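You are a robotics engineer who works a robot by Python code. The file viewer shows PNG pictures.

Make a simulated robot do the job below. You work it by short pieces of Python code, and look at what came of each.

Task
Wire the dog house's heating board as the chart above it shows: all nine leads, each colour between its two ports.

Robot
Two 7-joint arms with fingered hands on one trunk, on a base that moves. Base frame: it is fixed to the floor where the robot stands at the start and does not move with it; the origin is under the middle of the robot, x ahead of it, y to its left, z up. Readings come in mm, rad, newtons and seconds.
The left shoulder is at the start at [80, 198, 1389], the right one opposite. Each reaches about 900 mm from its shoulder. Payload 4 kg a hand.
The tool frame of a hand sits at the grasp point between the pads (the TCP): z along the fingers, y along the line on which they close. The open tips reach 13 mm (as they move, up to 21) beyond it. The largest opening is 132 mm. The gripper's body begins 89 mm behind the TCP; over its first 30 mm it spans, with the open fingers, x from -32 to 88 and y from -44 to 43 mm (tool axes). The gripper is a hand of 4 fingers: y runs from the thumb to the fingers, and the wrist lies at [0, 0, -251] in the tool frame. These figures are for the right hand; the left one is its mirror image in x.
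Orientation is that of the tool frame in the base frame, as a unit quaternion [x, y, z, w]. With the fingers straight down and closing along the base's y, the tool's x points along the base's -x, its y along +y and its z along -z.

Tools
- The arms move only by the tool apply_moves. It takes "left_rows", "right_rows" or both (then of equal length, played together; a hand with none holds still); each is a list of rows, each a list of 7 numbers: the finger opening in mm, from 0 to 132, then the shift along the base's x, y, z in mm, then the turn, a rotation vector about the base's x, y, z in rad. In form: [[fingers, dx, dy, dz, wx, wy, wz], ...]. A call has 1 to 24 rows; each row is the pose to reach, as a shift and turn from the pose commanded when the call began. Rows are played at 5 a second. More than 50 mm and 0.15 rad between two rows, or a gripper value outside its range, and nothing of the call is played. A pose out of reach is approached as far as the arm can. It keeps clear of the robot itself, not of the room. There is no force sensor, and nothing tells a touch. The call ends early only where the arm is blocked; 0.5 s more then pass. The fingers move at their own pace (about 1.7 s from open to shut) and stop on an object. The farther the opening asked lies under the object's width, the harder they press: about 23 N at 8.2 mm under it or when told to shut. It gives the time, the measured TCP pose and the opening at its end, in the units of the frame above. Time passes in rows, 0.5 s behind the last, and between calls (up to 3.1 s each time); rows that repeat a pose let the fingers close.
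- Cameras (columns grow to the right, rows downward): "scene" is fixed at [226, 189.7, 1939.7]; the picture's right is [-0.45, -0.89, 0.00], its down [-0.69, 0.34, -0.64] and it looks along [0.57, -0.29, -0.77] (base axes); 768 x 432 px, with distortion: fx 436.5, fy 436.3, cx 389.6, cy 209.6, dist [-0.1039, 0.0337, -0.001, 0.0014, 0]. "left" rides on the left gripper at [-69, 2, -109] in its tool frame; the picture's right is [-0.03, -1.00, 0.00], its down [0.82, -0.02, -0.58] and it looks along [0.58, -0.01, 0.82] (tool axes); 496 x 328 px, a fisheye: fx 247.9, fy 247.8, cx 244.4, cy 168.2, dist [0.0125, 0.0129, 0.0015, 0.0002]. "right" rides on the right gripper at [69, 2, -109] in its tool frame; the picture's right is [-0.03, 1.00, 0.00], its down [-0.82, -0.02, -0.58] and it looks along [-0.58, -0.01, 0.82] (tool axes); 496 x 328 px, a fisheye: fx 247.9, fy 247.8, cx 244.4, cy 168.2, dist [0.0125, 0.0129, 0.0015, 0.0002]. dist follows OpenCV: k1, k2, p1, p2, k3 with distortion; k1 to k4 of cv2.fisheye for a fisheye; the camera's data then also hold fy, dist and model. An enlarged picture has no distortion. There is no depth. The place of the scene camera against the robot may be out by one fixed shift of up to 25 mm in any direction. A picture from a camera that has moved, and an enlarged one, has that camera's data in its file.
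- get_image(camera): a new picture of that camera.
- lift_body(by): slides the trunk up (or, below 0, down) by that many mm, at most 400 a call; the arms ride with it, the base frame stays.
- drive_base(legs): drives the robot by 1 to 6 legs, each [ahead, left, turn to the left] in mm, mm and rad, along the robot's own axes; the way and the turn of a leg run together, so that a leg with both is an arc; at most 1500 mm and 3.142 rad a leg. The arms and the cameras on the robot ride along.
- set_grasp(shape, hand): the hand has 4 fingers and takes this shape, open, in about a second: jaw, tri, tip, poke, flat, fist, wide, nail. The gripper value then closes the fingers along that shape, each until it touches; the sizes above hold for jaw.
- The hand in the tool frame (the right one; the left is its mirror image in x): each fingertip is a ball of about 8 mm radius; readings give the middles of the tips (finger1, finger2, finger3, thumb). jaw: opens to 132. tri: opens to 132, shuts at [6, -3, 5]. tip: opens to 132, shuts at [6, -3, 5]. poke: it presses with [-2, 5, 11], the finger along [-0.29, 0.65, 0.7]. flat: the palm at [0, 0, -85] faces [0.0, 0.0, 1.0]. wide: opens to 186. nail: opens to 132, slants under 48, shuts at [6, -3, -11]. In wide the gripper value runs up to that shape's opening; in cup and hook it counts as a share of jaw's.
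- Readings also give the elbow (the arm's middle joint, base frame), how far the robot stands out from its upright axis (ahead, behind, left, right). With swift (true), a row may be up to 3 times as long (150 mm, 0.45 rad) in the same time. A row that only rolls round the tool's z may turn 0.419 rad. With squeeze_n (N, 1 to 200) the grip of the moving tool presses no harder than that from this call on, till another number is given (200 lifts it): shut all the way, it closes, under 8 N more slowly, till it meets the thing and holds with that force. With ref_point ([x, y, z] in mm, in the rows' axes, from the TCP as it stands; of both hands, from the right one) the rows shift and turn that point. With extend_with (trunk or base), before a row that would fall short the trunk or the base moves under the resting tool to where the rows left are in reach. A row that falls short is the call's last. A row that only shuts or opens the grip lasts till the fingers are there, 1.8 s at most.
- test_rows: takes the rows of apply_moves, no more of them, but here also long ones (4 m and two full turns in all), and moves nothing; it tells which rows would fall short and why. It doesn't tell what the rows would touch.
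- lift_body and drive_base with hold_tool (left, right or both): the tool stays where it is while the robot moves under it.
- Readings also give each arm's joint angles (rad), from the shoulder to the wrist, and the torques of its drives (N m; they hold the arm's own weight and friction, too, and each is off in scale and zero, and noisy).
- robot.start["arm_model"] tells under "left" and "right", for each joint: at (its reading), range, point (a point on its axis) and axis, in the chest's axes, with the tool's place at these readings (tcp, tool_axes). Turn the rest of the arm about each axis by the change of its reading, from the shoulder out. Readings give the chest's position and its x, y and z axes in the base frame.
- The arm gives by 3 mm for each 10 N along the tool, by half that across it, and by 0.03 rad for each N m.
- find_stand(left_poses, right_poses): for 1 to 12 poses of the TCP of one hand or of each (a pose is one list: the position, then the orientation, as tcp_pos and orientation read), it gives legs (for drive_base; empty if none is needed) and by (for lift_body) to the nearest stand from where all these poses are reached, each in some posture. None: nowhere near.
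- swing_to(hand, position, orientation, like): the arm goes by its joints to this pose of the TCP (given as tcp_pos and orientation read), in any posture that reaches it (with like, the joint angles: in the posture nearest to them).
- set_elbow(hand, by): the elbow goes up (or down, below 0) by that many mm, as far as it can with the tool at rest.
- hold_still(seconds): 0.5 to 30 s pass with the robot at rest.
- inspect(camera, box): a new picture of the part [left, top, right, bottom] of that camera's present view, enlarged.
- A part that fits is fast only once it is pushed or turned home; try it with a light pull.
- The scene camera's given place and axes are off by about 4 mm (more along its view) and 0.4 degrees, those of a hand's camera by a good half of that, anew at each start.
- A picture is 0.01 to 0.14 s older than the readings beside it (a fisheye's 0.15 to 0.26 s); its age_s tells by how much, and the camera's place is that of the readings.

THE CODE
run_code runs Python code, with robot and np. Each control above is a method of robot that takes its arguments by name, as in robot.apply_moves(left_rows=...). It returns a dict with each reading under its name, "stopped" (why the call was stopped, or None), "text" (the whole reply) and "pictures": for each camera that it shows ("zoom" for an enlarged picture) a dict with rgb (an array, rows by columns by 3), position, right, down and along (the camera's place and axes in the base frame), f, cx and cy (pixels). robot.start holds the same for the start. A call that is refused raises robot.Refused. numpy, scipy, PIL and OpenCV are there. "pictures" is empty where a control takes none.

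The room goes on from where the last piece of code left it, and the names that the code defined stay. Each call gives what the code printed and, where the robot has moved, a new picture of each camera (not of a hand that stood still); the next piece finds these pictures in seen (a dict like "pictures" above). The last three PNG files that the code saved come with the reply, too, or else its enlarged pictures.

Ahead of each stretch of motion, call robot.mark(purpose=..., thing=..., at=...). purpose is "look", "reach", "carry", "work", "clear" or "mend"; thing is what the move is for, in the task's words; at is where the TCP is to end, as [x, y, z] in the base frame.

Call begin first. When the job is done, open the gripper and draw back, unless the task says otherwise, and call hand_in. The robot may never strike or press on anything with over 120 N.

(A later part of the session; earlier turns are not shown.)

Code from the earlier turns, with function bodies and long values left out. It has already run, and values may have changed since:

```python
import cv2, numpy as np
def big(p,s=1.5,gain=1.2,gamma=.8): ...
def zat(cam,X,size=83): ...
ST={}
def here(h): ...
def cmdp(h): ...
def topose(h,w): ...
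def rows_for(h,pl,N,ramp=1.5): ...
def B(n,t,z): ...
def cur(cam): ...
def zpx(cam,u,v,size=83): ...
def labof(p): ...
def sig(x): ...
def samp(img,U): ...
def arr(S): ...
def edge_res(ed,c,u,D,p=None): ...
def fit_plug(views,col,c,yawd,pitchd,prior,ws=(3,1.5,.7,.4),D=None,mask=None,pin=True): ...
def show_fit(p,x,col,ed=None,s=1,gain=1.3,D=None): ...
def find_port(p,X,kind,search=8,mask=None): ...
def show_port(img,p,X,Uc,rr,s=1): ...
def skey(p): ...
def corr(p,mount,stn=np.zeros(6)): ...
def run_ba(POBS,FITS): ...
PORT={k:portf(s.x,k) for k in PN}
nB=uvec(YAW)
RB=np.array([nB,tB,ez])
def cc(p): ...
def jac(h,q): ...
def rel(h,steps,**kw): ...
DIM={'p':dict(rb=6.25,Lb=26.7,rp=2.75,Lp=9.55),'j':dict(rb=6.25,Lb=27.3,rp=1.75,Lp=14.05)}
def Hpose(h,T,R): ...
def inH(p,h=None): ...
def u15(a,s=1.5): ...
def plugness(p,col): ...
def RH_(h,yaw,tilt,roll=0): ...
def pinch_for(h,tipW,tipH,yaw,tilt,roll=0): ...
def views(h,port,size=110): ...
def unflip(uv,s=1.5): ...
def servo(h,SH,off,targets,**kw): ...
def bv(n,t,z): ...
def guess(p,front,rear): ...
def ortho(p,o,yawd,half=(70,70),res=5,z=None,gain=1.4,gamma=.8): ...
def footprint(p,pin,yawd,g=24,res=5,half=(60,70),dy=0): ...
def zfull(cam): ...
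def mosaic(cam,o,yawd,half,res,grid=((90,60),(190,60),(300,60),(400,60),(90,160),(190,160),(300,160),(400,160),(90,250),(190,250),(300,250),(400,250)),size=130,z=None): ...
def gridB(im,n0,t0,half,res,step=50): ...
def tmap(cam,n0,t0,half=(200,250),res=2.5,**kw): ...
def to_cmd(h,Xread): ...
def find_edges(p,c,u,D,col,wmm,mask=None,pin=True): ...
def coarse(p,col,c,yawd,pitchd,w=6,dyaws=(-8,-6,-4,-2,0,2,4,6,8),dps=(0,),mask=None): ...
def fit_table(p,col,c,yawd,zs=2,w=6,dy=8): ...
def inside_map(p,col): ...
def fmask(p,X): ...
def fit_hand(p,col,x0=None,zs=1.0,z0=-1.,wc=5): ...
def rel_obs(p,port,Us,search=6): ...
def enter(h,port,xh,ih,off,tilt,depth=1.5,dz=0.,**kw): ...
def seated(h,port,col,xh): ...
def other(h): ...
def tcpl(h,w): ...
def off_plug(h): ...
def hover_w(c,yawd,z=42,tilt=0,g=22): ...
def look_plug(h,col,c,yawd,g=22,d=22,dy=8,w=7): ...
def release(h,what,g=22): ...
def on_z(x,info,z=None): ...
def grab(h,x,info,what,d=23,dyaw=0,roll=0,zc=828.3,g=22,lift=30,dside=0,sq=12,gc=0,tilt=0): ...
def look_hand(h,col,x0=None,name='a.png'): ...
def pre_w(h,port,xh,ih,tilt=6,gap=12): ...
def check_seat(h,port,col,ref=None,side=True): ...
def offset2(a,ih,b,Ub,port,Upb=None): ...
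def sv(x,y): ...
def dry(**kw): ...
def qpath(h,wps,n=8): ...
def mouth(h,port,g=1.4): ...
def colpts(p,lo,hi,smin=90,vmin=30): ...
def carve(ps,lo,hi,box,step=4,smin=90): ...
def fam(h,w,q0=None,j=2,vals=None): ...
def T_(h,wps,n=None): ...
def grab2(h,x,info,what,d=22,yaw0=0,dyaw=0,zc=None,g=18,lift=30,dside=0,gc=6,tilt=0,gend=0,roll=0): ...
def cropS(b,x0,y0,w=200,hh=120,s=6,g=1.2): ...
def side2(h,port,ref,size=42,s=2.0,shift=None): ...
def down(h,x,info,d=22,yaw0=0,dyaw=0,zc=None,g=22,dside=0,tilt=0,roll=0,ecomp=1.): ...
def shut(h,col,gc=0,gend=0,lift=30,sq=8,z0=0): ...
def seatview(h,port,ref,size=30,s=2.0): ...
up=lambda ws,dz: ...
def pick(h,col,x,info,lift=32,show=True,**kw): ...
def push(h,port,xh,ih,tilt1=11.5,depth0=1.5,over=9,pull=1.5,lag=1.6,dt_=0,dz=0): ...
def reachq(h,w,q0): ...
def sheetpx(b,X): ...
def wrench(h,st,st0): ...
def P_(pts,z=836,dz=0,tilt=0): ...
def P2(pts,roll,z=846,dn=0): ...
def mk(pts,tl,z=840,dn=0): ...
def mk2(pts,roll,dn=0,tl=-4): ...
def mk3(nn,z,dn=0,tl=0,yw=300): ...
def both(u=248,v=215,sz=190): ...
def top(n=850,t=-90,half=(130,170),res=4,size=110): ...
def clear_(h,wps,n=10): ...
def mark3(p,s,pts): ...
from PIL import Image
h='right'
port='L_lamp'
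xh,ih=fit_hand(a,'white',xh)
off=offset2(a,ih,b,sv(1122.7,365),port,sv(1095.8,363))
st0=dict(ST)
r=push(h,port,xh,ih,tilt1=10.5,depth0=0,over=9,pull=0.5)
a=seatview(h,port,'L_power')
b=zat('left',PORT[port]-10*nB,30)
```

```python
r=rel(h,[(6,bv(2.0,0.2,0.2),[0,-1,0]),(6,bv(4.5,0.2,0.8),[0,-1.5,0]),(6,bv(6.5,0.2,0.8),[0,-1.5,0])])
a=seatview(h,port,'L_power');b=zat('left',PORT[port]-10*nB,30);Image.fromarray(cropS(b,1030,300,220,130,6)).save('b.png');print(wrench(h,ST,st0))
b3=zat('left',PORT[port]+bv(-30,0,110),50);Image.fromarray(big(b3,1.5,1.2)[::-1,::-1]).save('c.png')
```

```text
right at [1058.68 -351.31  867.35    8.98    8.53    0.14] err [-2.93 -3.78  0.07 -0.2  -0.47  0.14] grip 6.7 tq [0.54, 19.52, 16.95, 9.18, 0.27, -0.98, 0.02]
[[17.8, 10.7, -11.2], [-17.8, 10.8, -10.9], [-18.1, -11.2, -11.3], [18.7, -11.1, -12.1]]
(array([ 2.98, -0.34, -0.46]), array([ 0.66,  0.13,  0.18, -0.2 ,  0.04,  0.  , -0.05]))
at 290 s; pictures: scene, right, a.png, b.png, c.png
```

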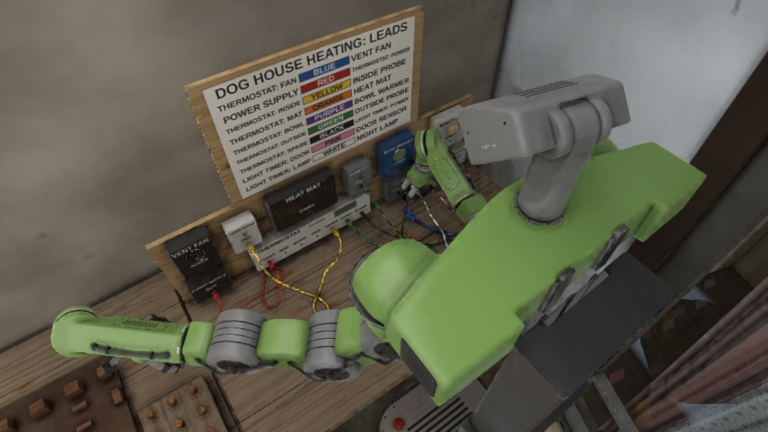

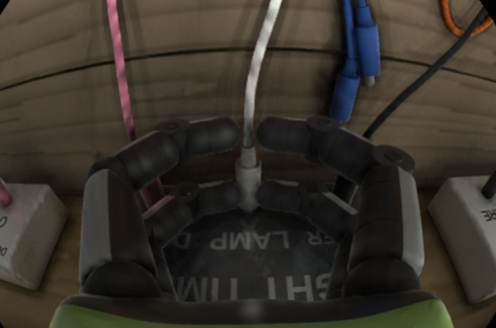

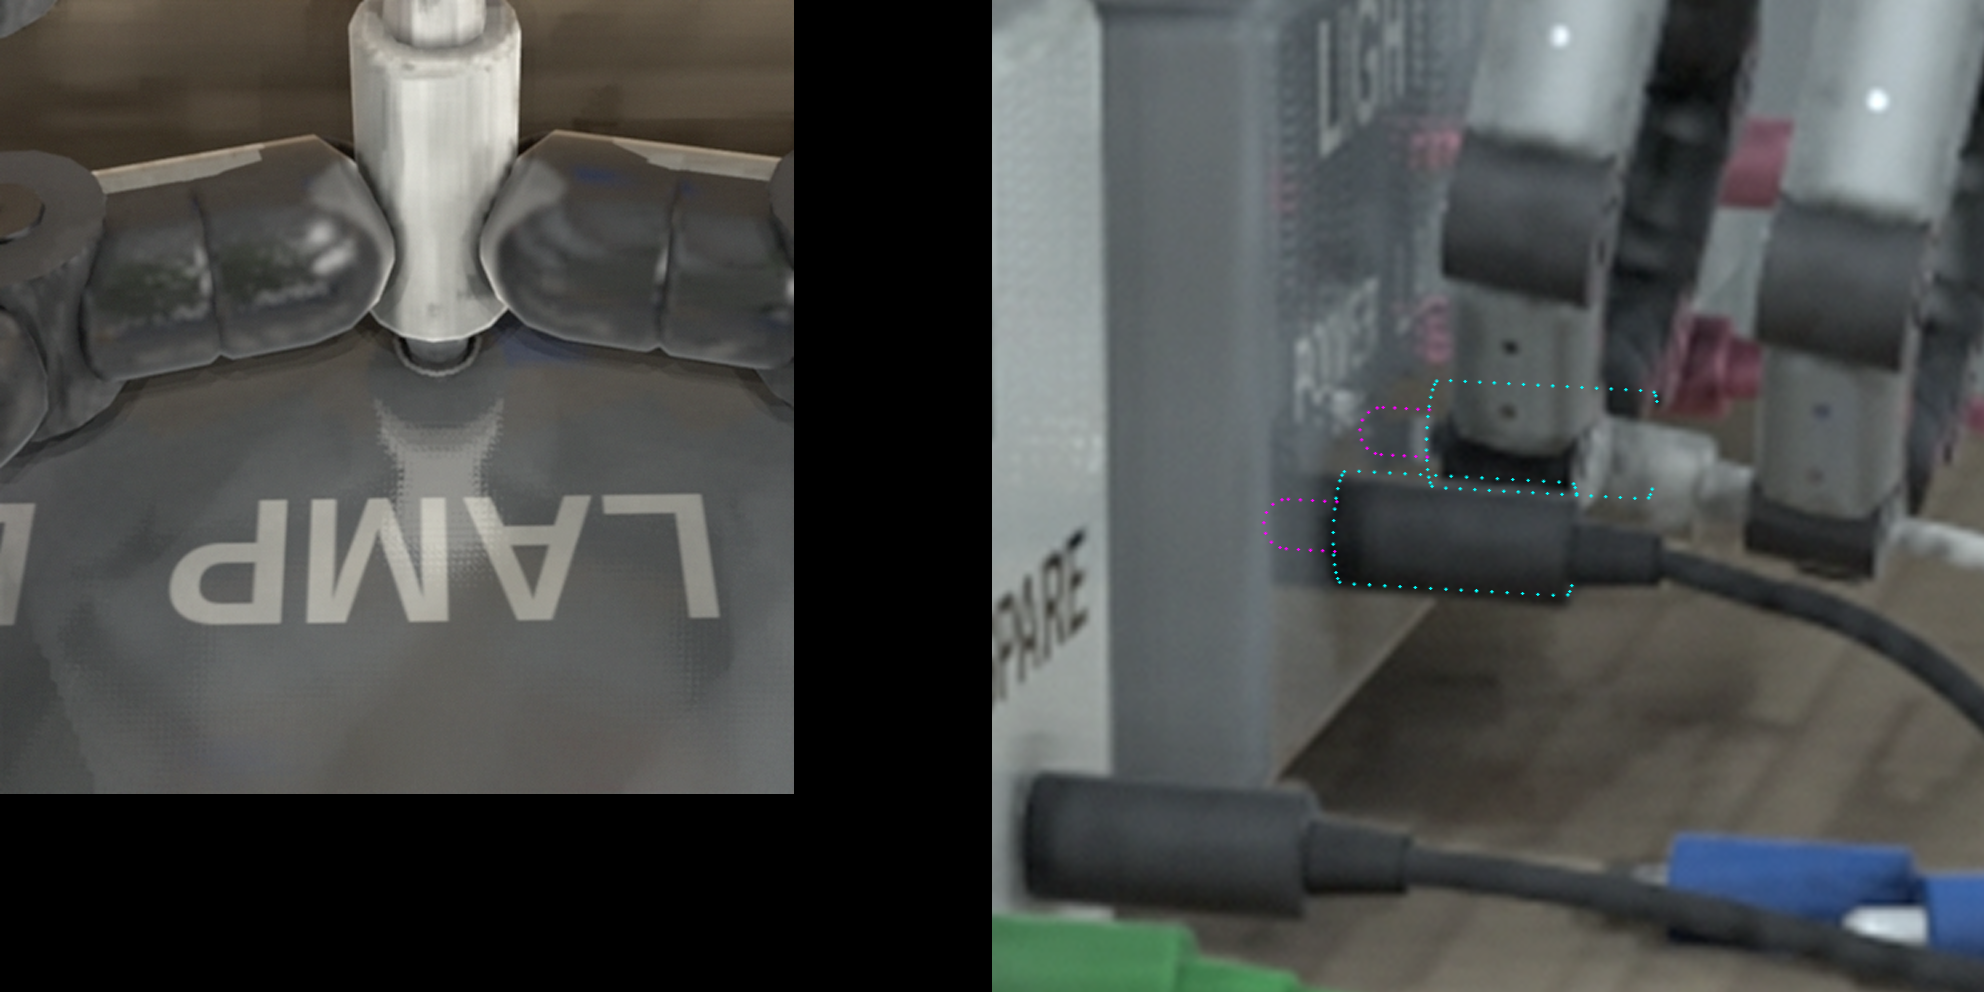

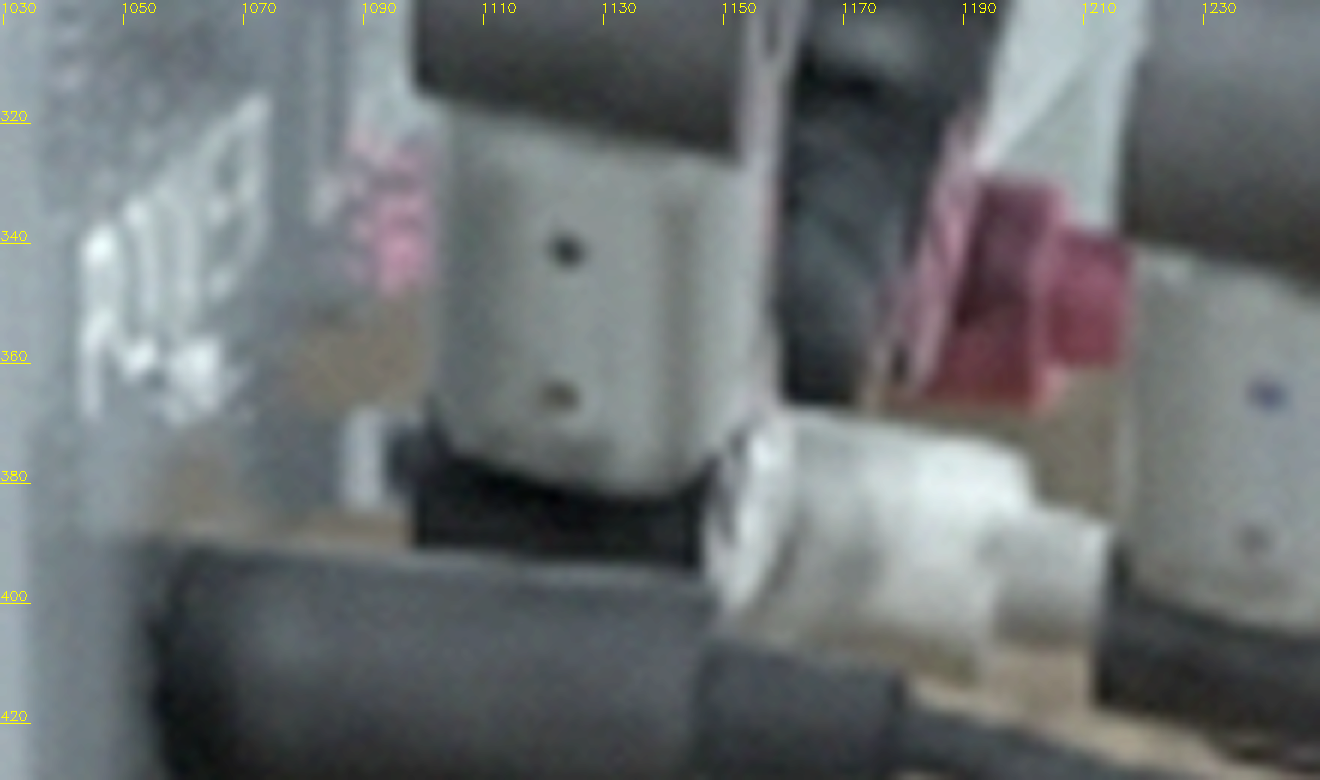

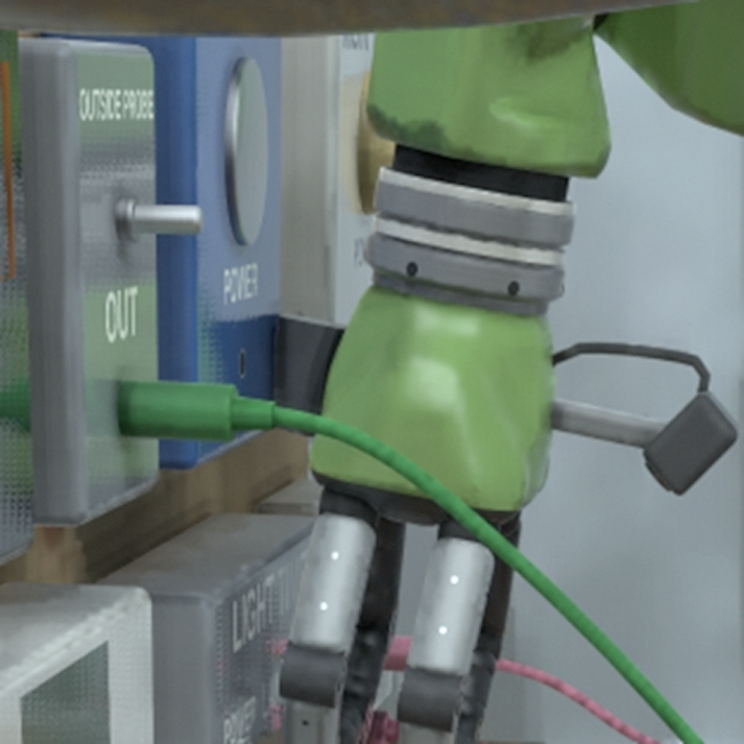

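```python
r=rel(h,[(6,bv(1.5,1.2,0.8),[0,2.5,0]),(6,bv(4.0,1.5,1.6),[0,3.5,0]),(6,bv(4.0,1.5,1.6),[0,3.5,0])])
a=seatview(h,port,'L_power');b=zat('left',PORT[port]-10*nB,30);Image.fromarray(cropS(b,1030,300,220,130,6)).save('b.png');print(wrench(h,ST,st0));print(RB@here(h)[:3])
```

```text
right at [1061.8  -348.07  868.72    8.99   12.08   -0.14] err [-3.51 -2.65 -0.15 -0.2  -0.42 -0.14] grip 6.7 tq [-1.61, 20.15, 18.78, 10.9, 0.81, -1.05, -0.02]
[[17.8, 10.7, -11.2], [-17.8, 10.8, -10.9], [-18.0, -12.4, -10.3], [18.7, -11.1, -12.1]]
(array([4.6 , 1.85, 2.37]), array([-0.26, -1.31,  0.21,  0.26, -0.01, -0.03, -0.05]))
[ 994.31 -509.83  868.72]
at 291 s; pictures: scene, right, a.png, b.png
```

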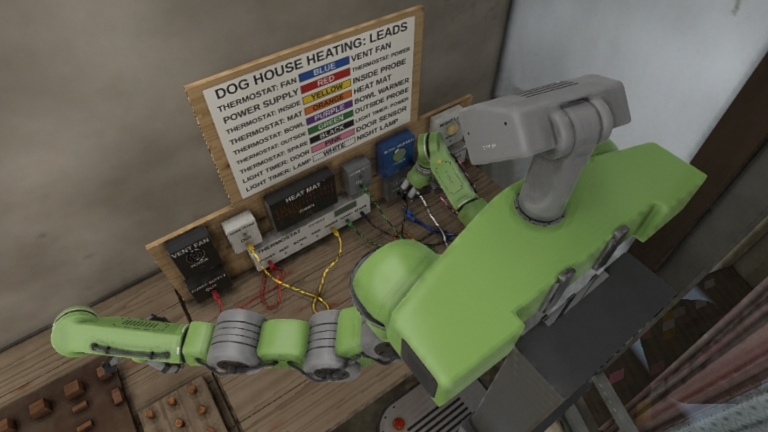

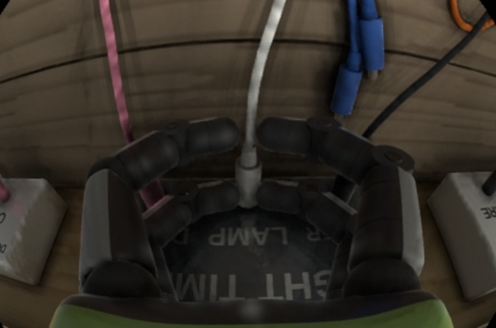

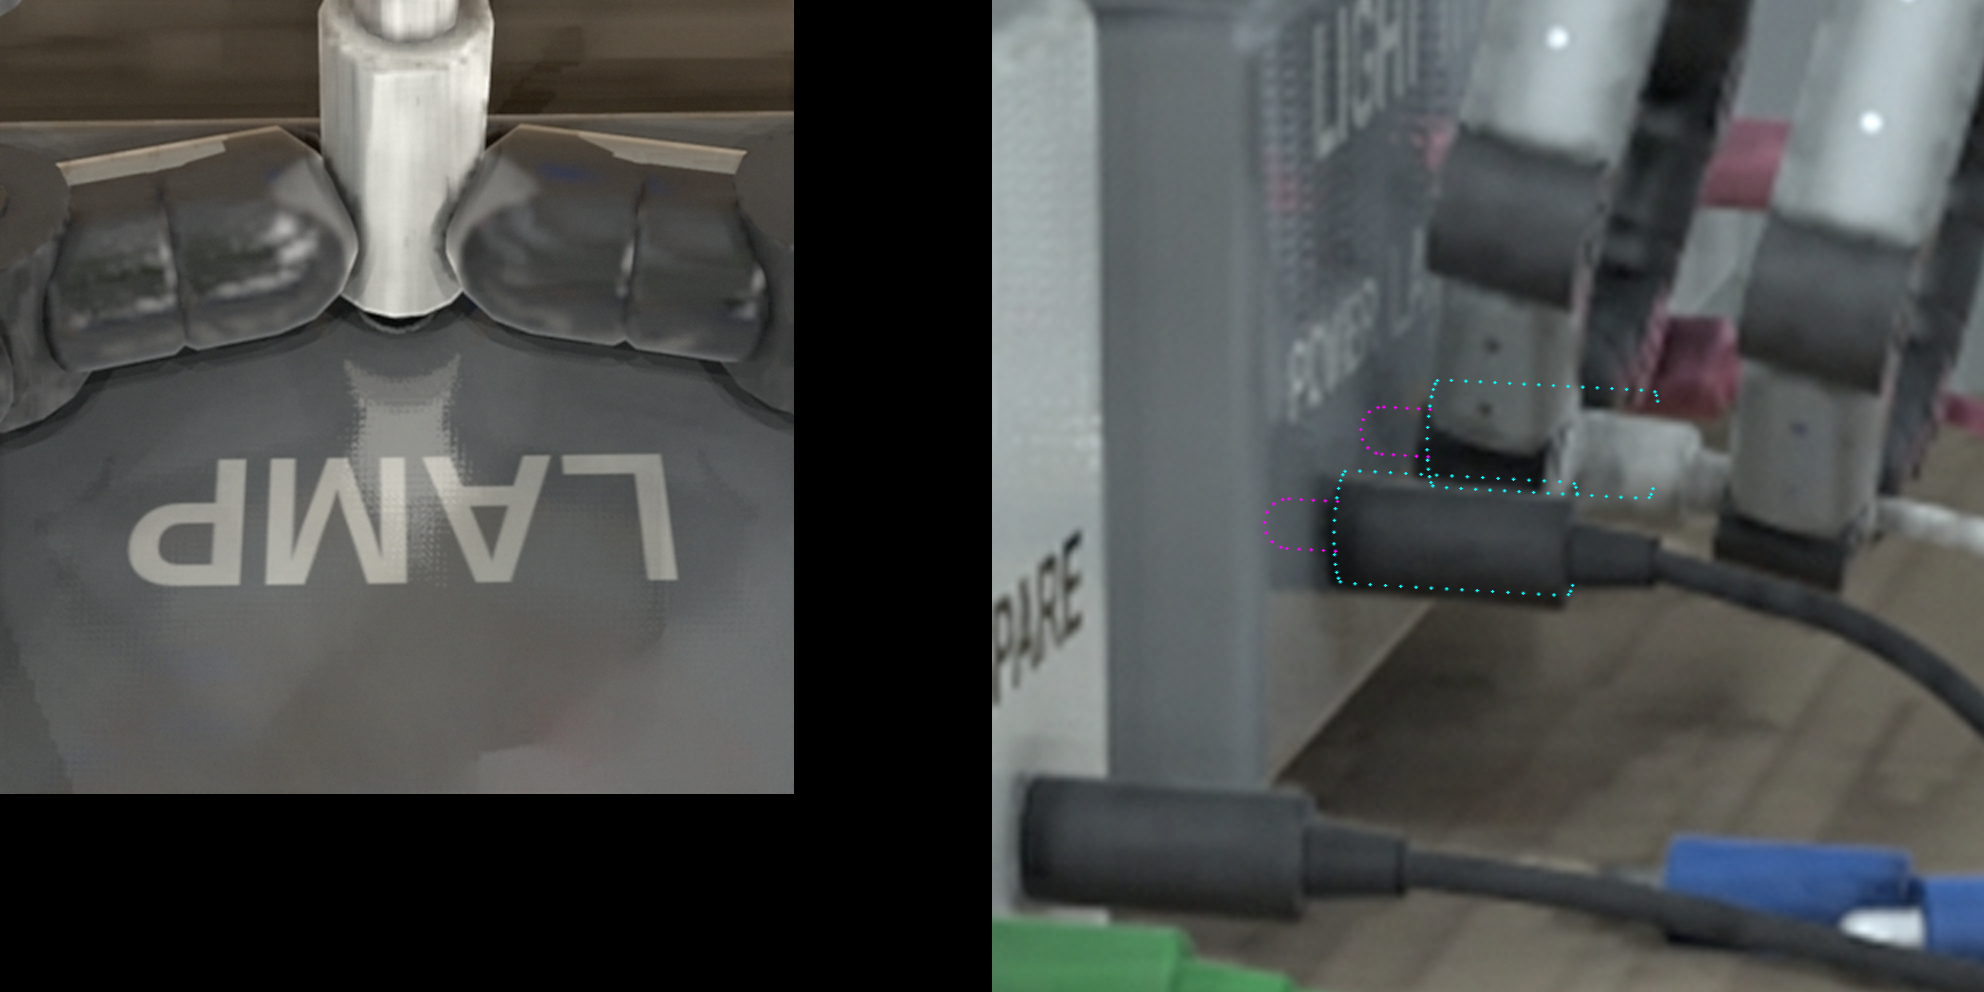

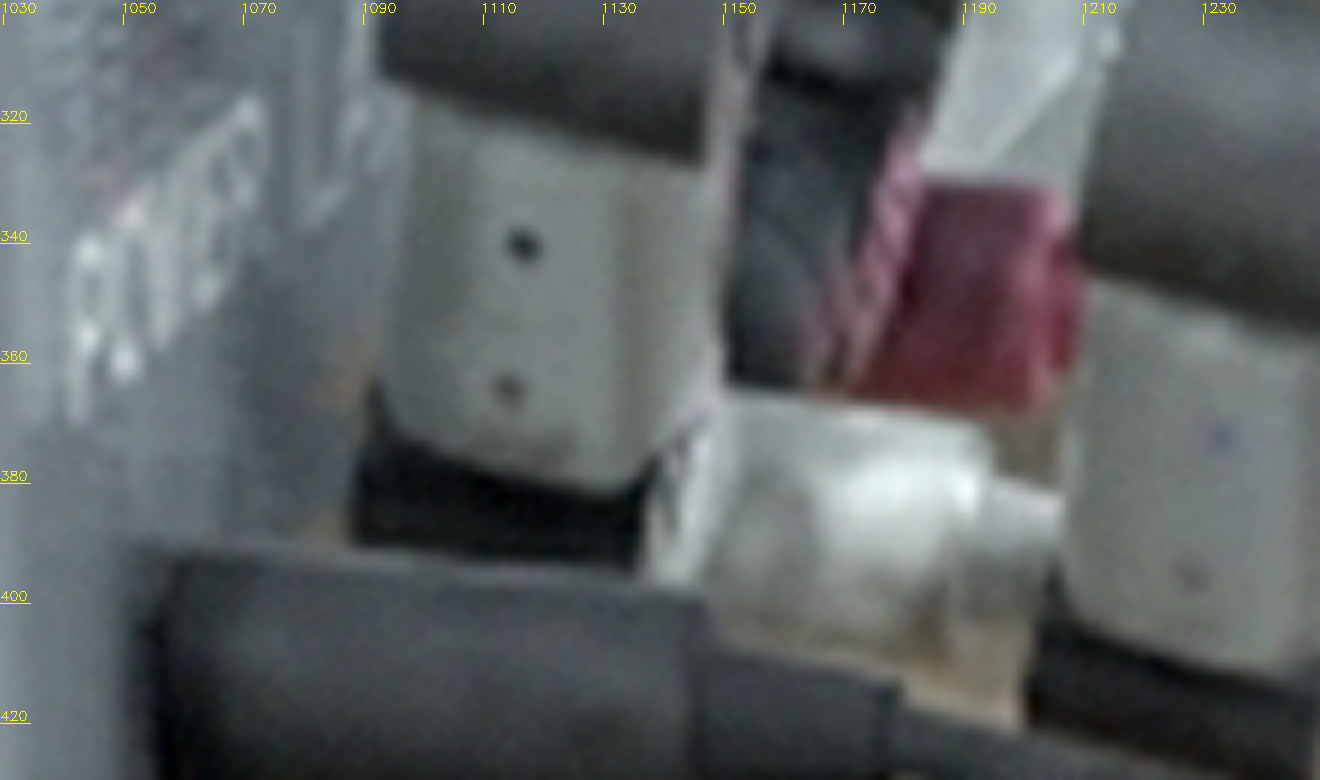

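```python
print(DIM,RB@PORT[port])
robot.mark(purpose='mend',thing='white plug: grip behind its shoulder',at=tcpl(h,cmdp(h)+np.r_[bv(-27,0,-1),0,0,0]))
r=rel(h,[(6,bv(-2.5,0,0)),(16,bv(-2.5,0,0)),(16,bv(-14,-.5,-.5),[0,-1,0]),(16,bv(-27,-1,-1.5),[0,-2.5,0])])
a=seatview(h,port,'L_power');print(RB@here(h)[:3])
```

```text
{'p': {'rb': 6.25, 'Lb': 26.7, 'rp': 2.75, 'Lp': 9.55}, 'j': {'rb': 6.25, 'Lb': 27.3, 'rp': 1.75, 'Lp': 14.05}} [1009.94 -511.32  864.37]
right at [1039.02 -352.29  867.54    9.1     9.56    0.05] err [ 0.22 -1.66  0.16 -0.08 -0.44  0.05] grip 14.8 tq [0.61, 14.18, 14.77, 7.76, -0.04, -0.09, 0.02]
[[18.1, 15.5, -11.0], [-17.6, 14.8, -11.2], [-18.5, -14.0, -10.9], [19.7, -16.0, -11.2]]
[ 971.15 -510.44  867.54]
at 292 s; pictures: scene, right, a.png
```

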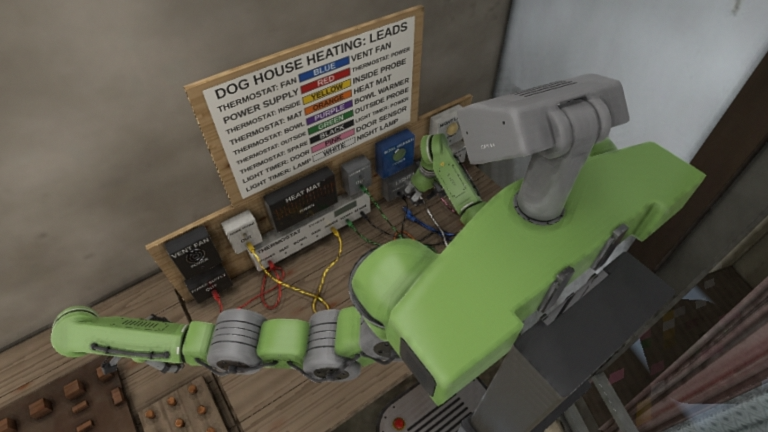

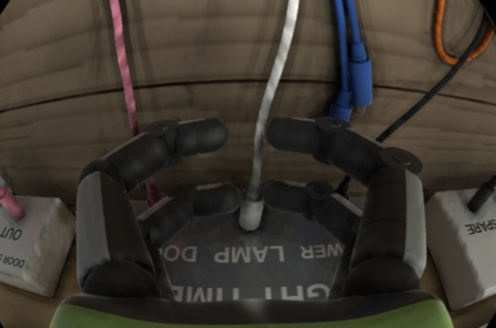

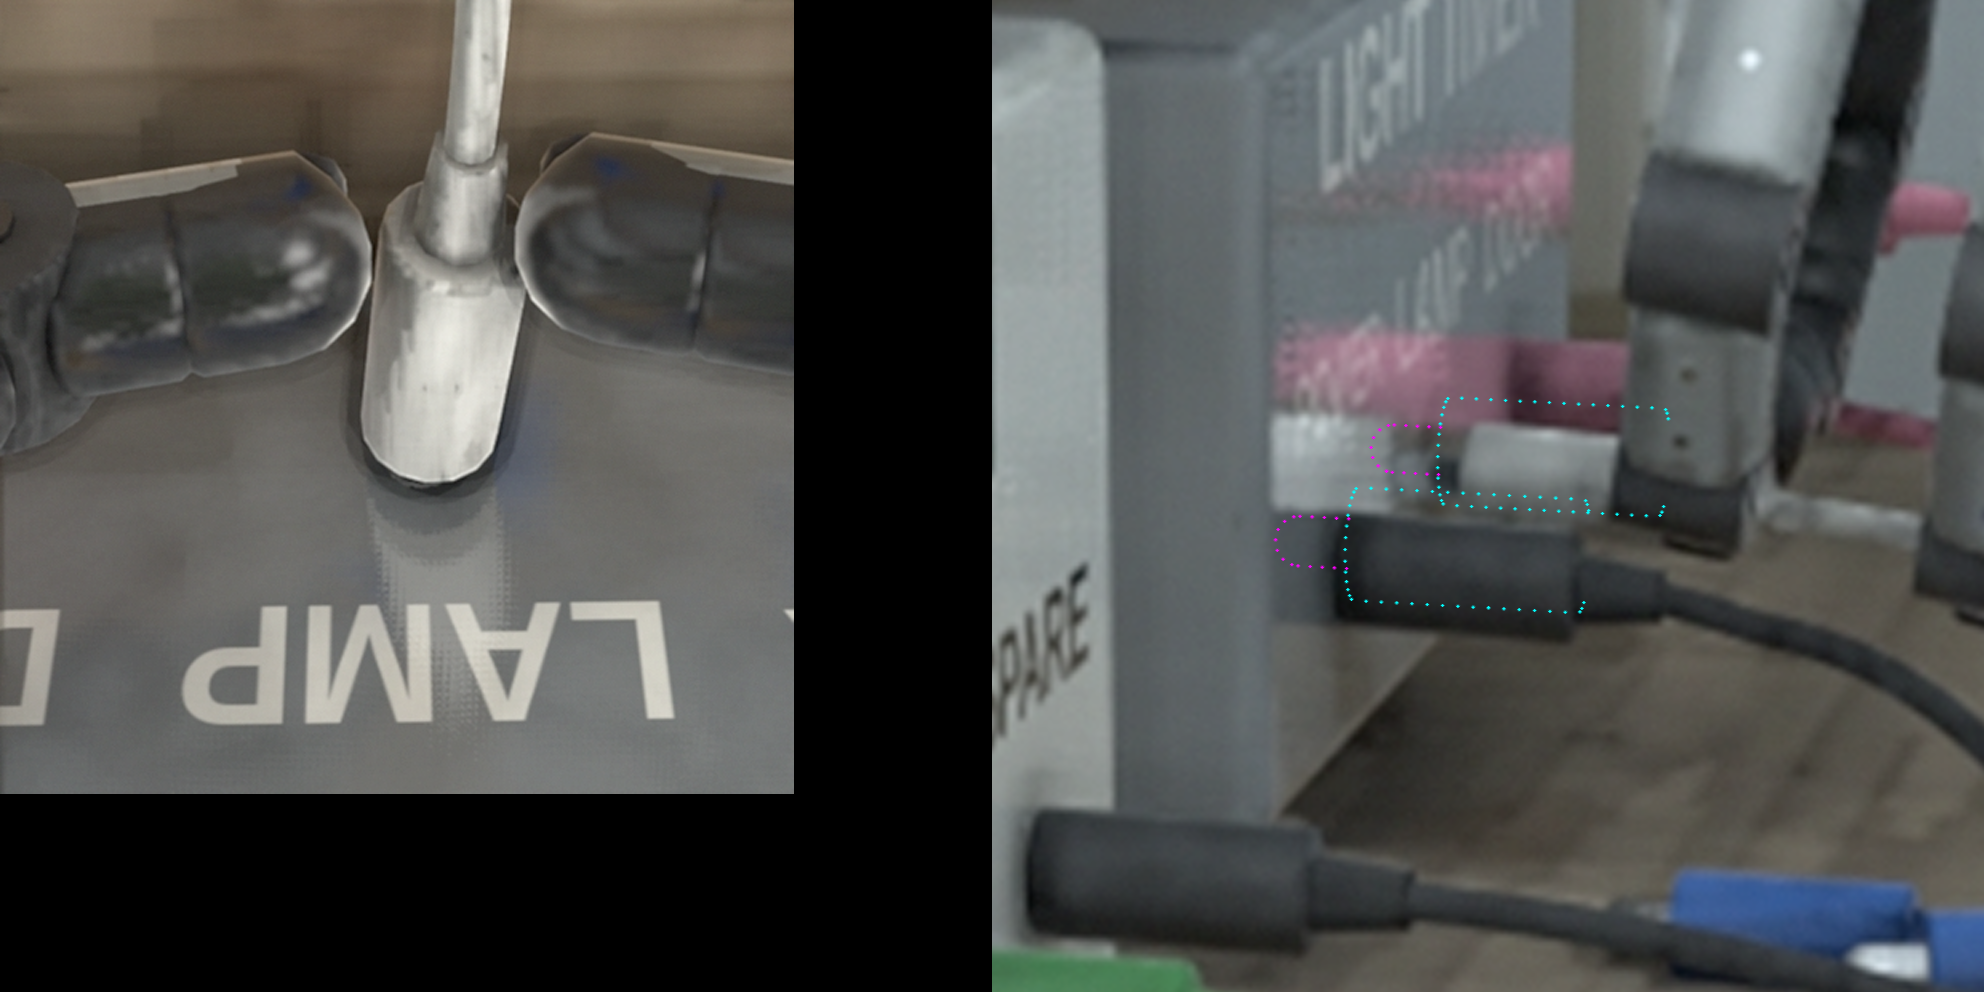

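```python
st0=dict(ST)
robot.mark(purpose='work',thing='white plug into LIGHT TIMER: LAMP',at=tcpl(h,cmdp(h)+np.r_[bv(14,0,-2),0,0,0]))
r=rel(h,[(5,bv(0,-.3,-2)),(5,bv(0,-.3,-2)),(5,bv(4,0,-2)),(5,bv(8,.3,-2)),(5,bv(11.5,.5,-2)),(5,bv(14.5,.5,-2)),(5,bv(14.5,.5,-2))],squeeze_n=20)
a=seatview(h,port,'L_power');print(RB@here(h)[:3],wrench(h,ST,st0))
```

```text
right at [1050.67 -349.72  864.7     9.11    9.8     0.14] err [-2.38 -1.85 -0.68 -0.07 -0.2   0.14] grip 4.4 tq [-0.17, 17.83, 15.98, 8.63, 0.23, -0.93, 0.03]
[[18.2, 8.4, -10.6], [-17.8, 11.4, -11.7], [-17.9, -12.3, -11.4], [18.4, -8.9, -12.0]]
[ 983.06 -509.72  864.7 ] (array([ 6.9 ,  0.33, -0.86]), array([-0.17,  1.01, -0.31, -0.08, -0.02,  0.02,  0.02]))
at 294 s; pictures: scene, right, a.png
```

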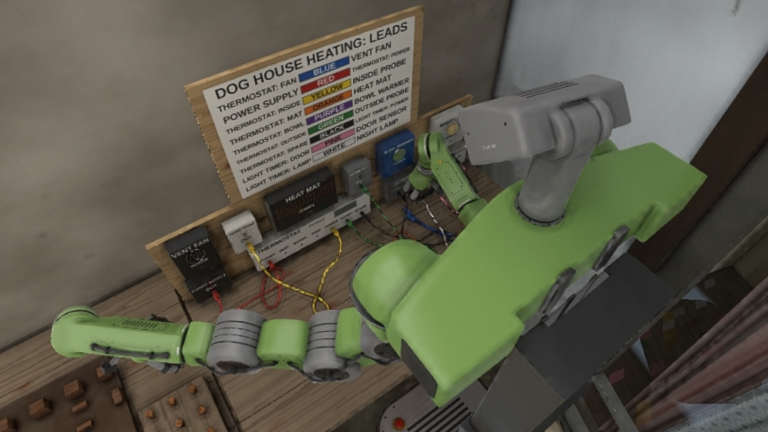

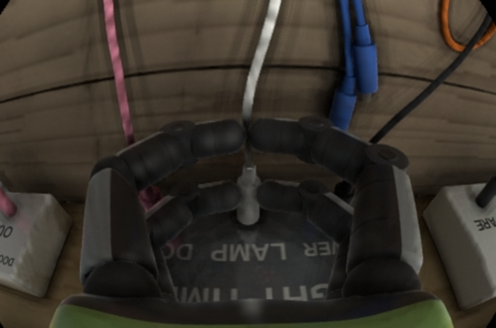

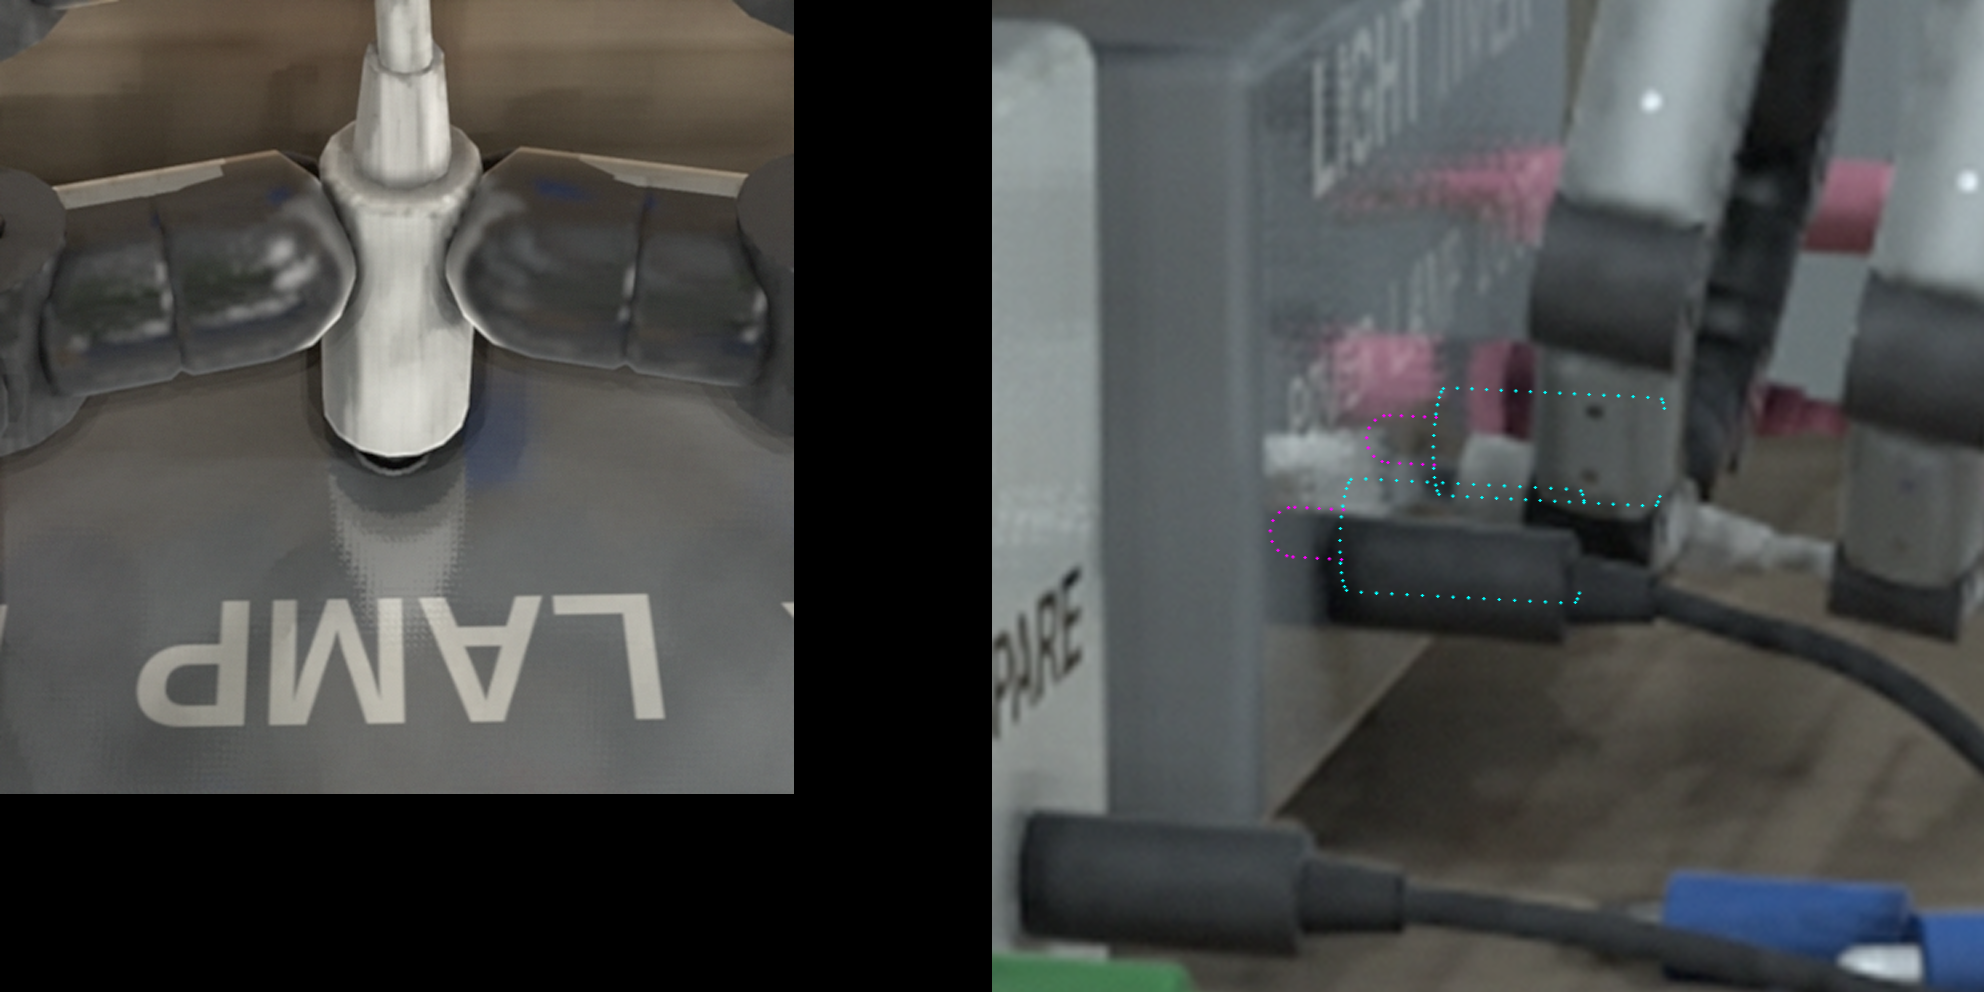

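```python
r=rel(h,[(5,bv(-1.5,-.5,2.5),[0,-.5,0]),(0,bv(-1.5,-.8,3.8),[0,-1,0]),(0,bv(-1.5,-.8,3.8),[0,-1,0])],squeeze_n=30)
a=seatview(h,port,'L_power');print(RB@here(h)[:3],wrench(h,ST,st0));b=zat('left',PORT[port]-10*nB,30);Image.fromarray(cropS(b,1030,310,260,130,6)).save('b.png')
```

```text
right at [1050.27 -350.06  869.94    8.97    8.51   -0.09] err [-1.42 -1.16  0.76 -0.21 -0.49 -0.09] grip 1.9 tq [0.37, 17.34, 15.82, 8.71, 0.16, -0.44, 0.07]
[[18.4, 5.8, -12.0], [-17.8, 10.7, -10.8], [-17.9, -12.7, -10.1], [18.8, -7.3, -11.7]]
[ 982.61 -509.99  869.94] (array([2.92, 0.38, 1.36]), array([ 0.14,  1.18, -0.43, -0.06,  0.01,  0.02,  0.06]))
at 295 s; pictures: scene, right, a.png, b.png
```

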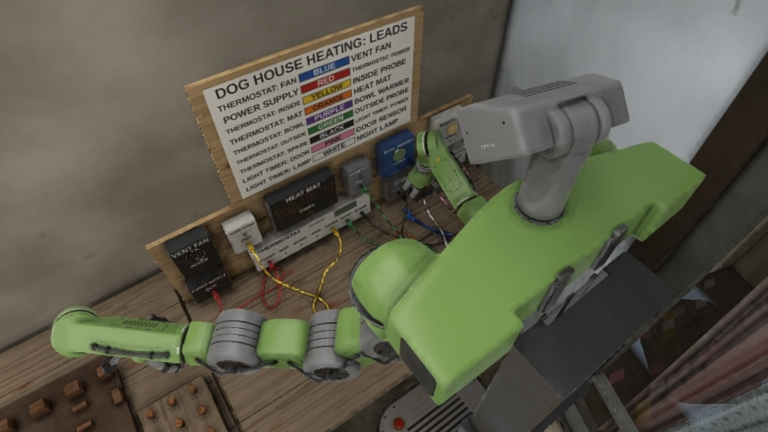

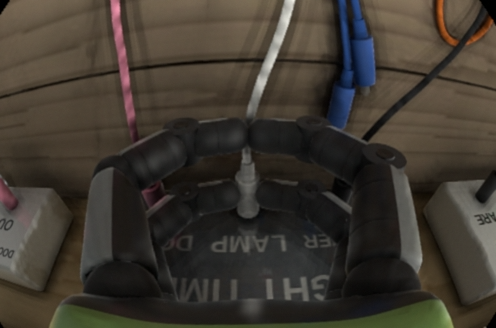

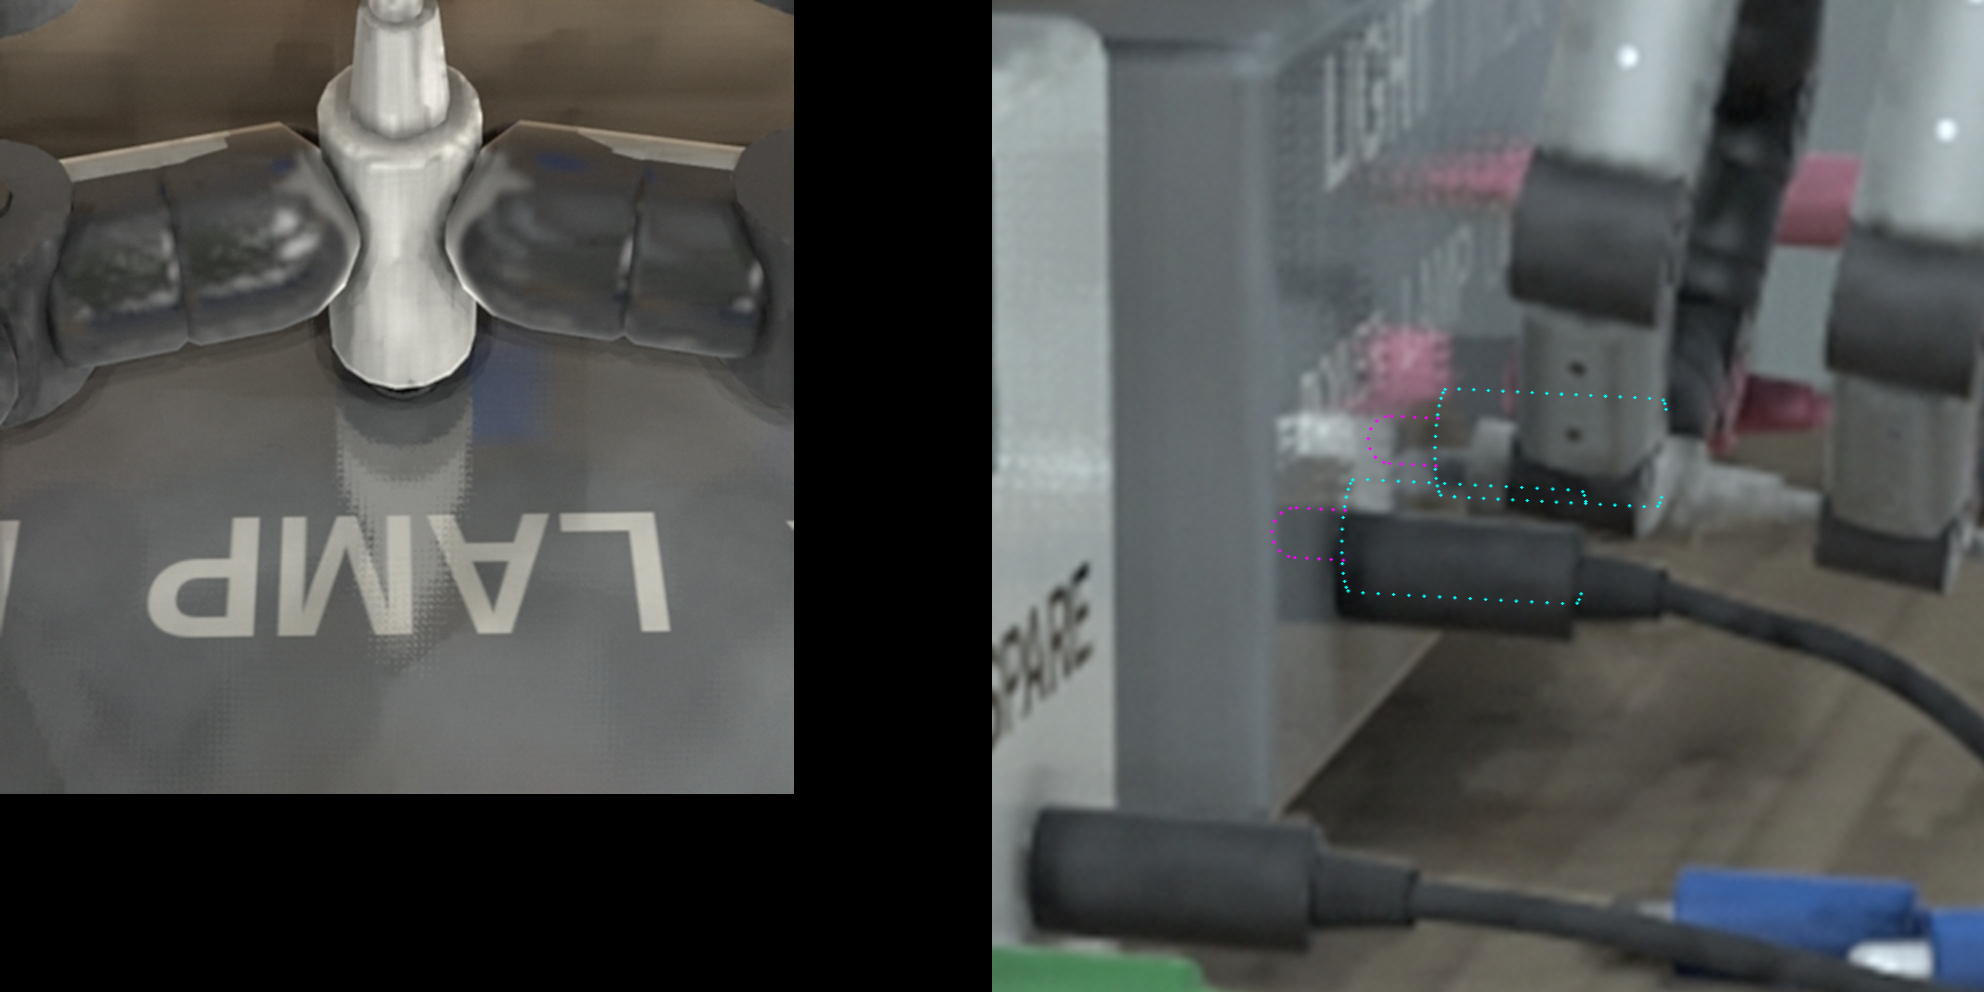

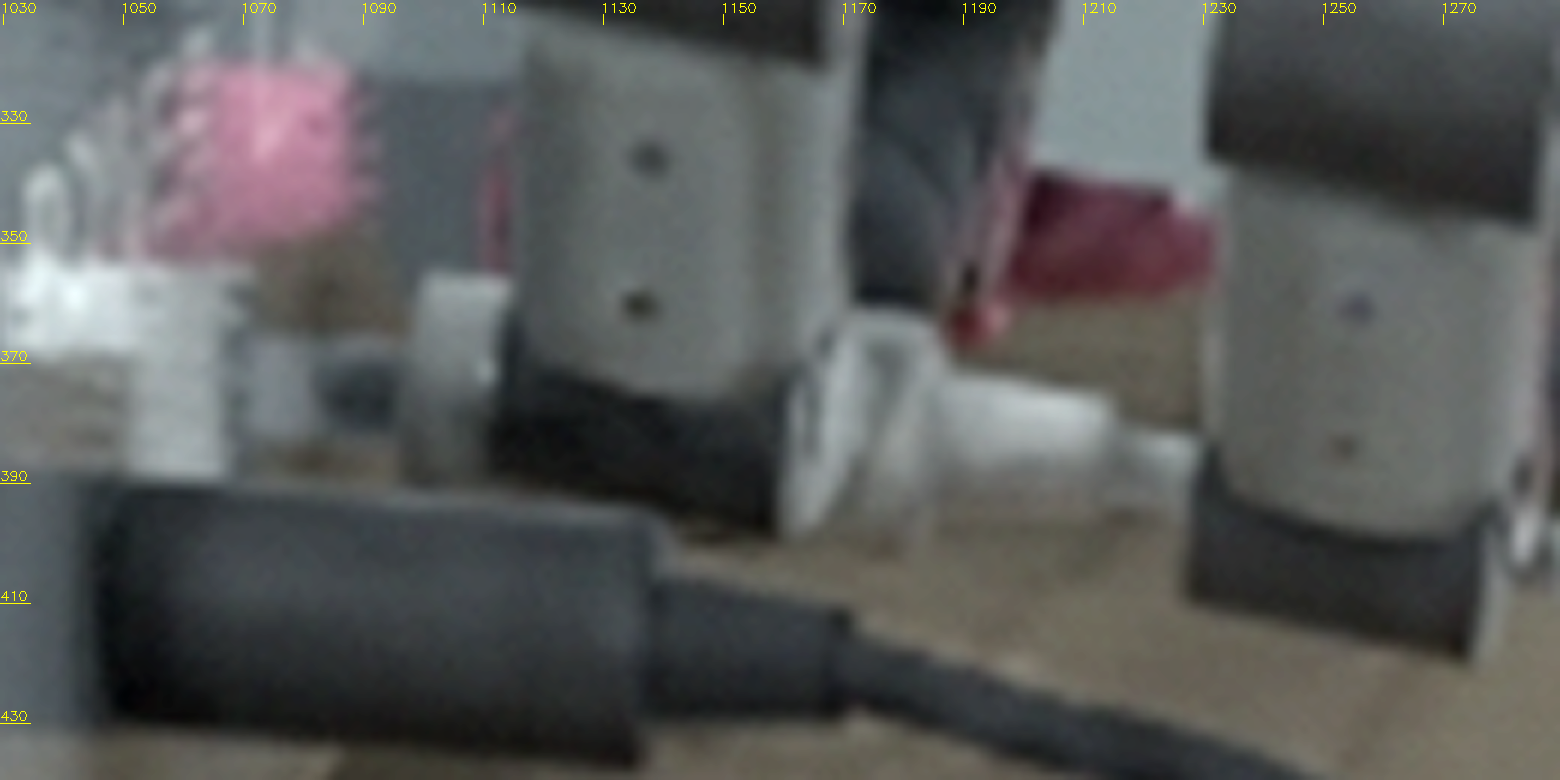

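```python
r=rel(h,[(0,bv(3,0,.2),[0,.7,0]),(0,bv(6,.2,.4),[0,1.5,0]),(0,bv(9,.2,.5),[0,2,0]),(0,bv(11.5,.2,.5),[0,2.2,0]),(0,bv(11.5,.2,.5),[0,2.2,0])])
a=seatview(h,port,'L_power');print(RB@here(h)[:3],wrench(h,ST,st0));b=zat('left',PORT[port]-10*nB,30);Image.fromarray(cropS(b,1030,310,260,130,6)).save('b.png')
```

```text
right at [1055.99 -349.01  868.12    8.88   10.59    0.1 ] err [-7.04 -2.11 -1.56 -0.3  -0.61  0.1 ] grip 0.6 tq [-1.8, 25.02, 20.96, 12.03, 0.69, -2.09, 0.02]
[[18.4, 7.0, -11.4], [-17.8, 10.7, -10.8], [-17.9, -12.7, -10.1], [18.8, -7.3, -11.7]]
[ 988.42 -509.84  868.12] (array([14.8 ,  1.28,  4.96]), array([-0.8 ,  1.71, -0.42, -0.2 , -0.08,  0.04,  0.02]))
at 297 s; pictures: scene, right, a.png, b.png
```

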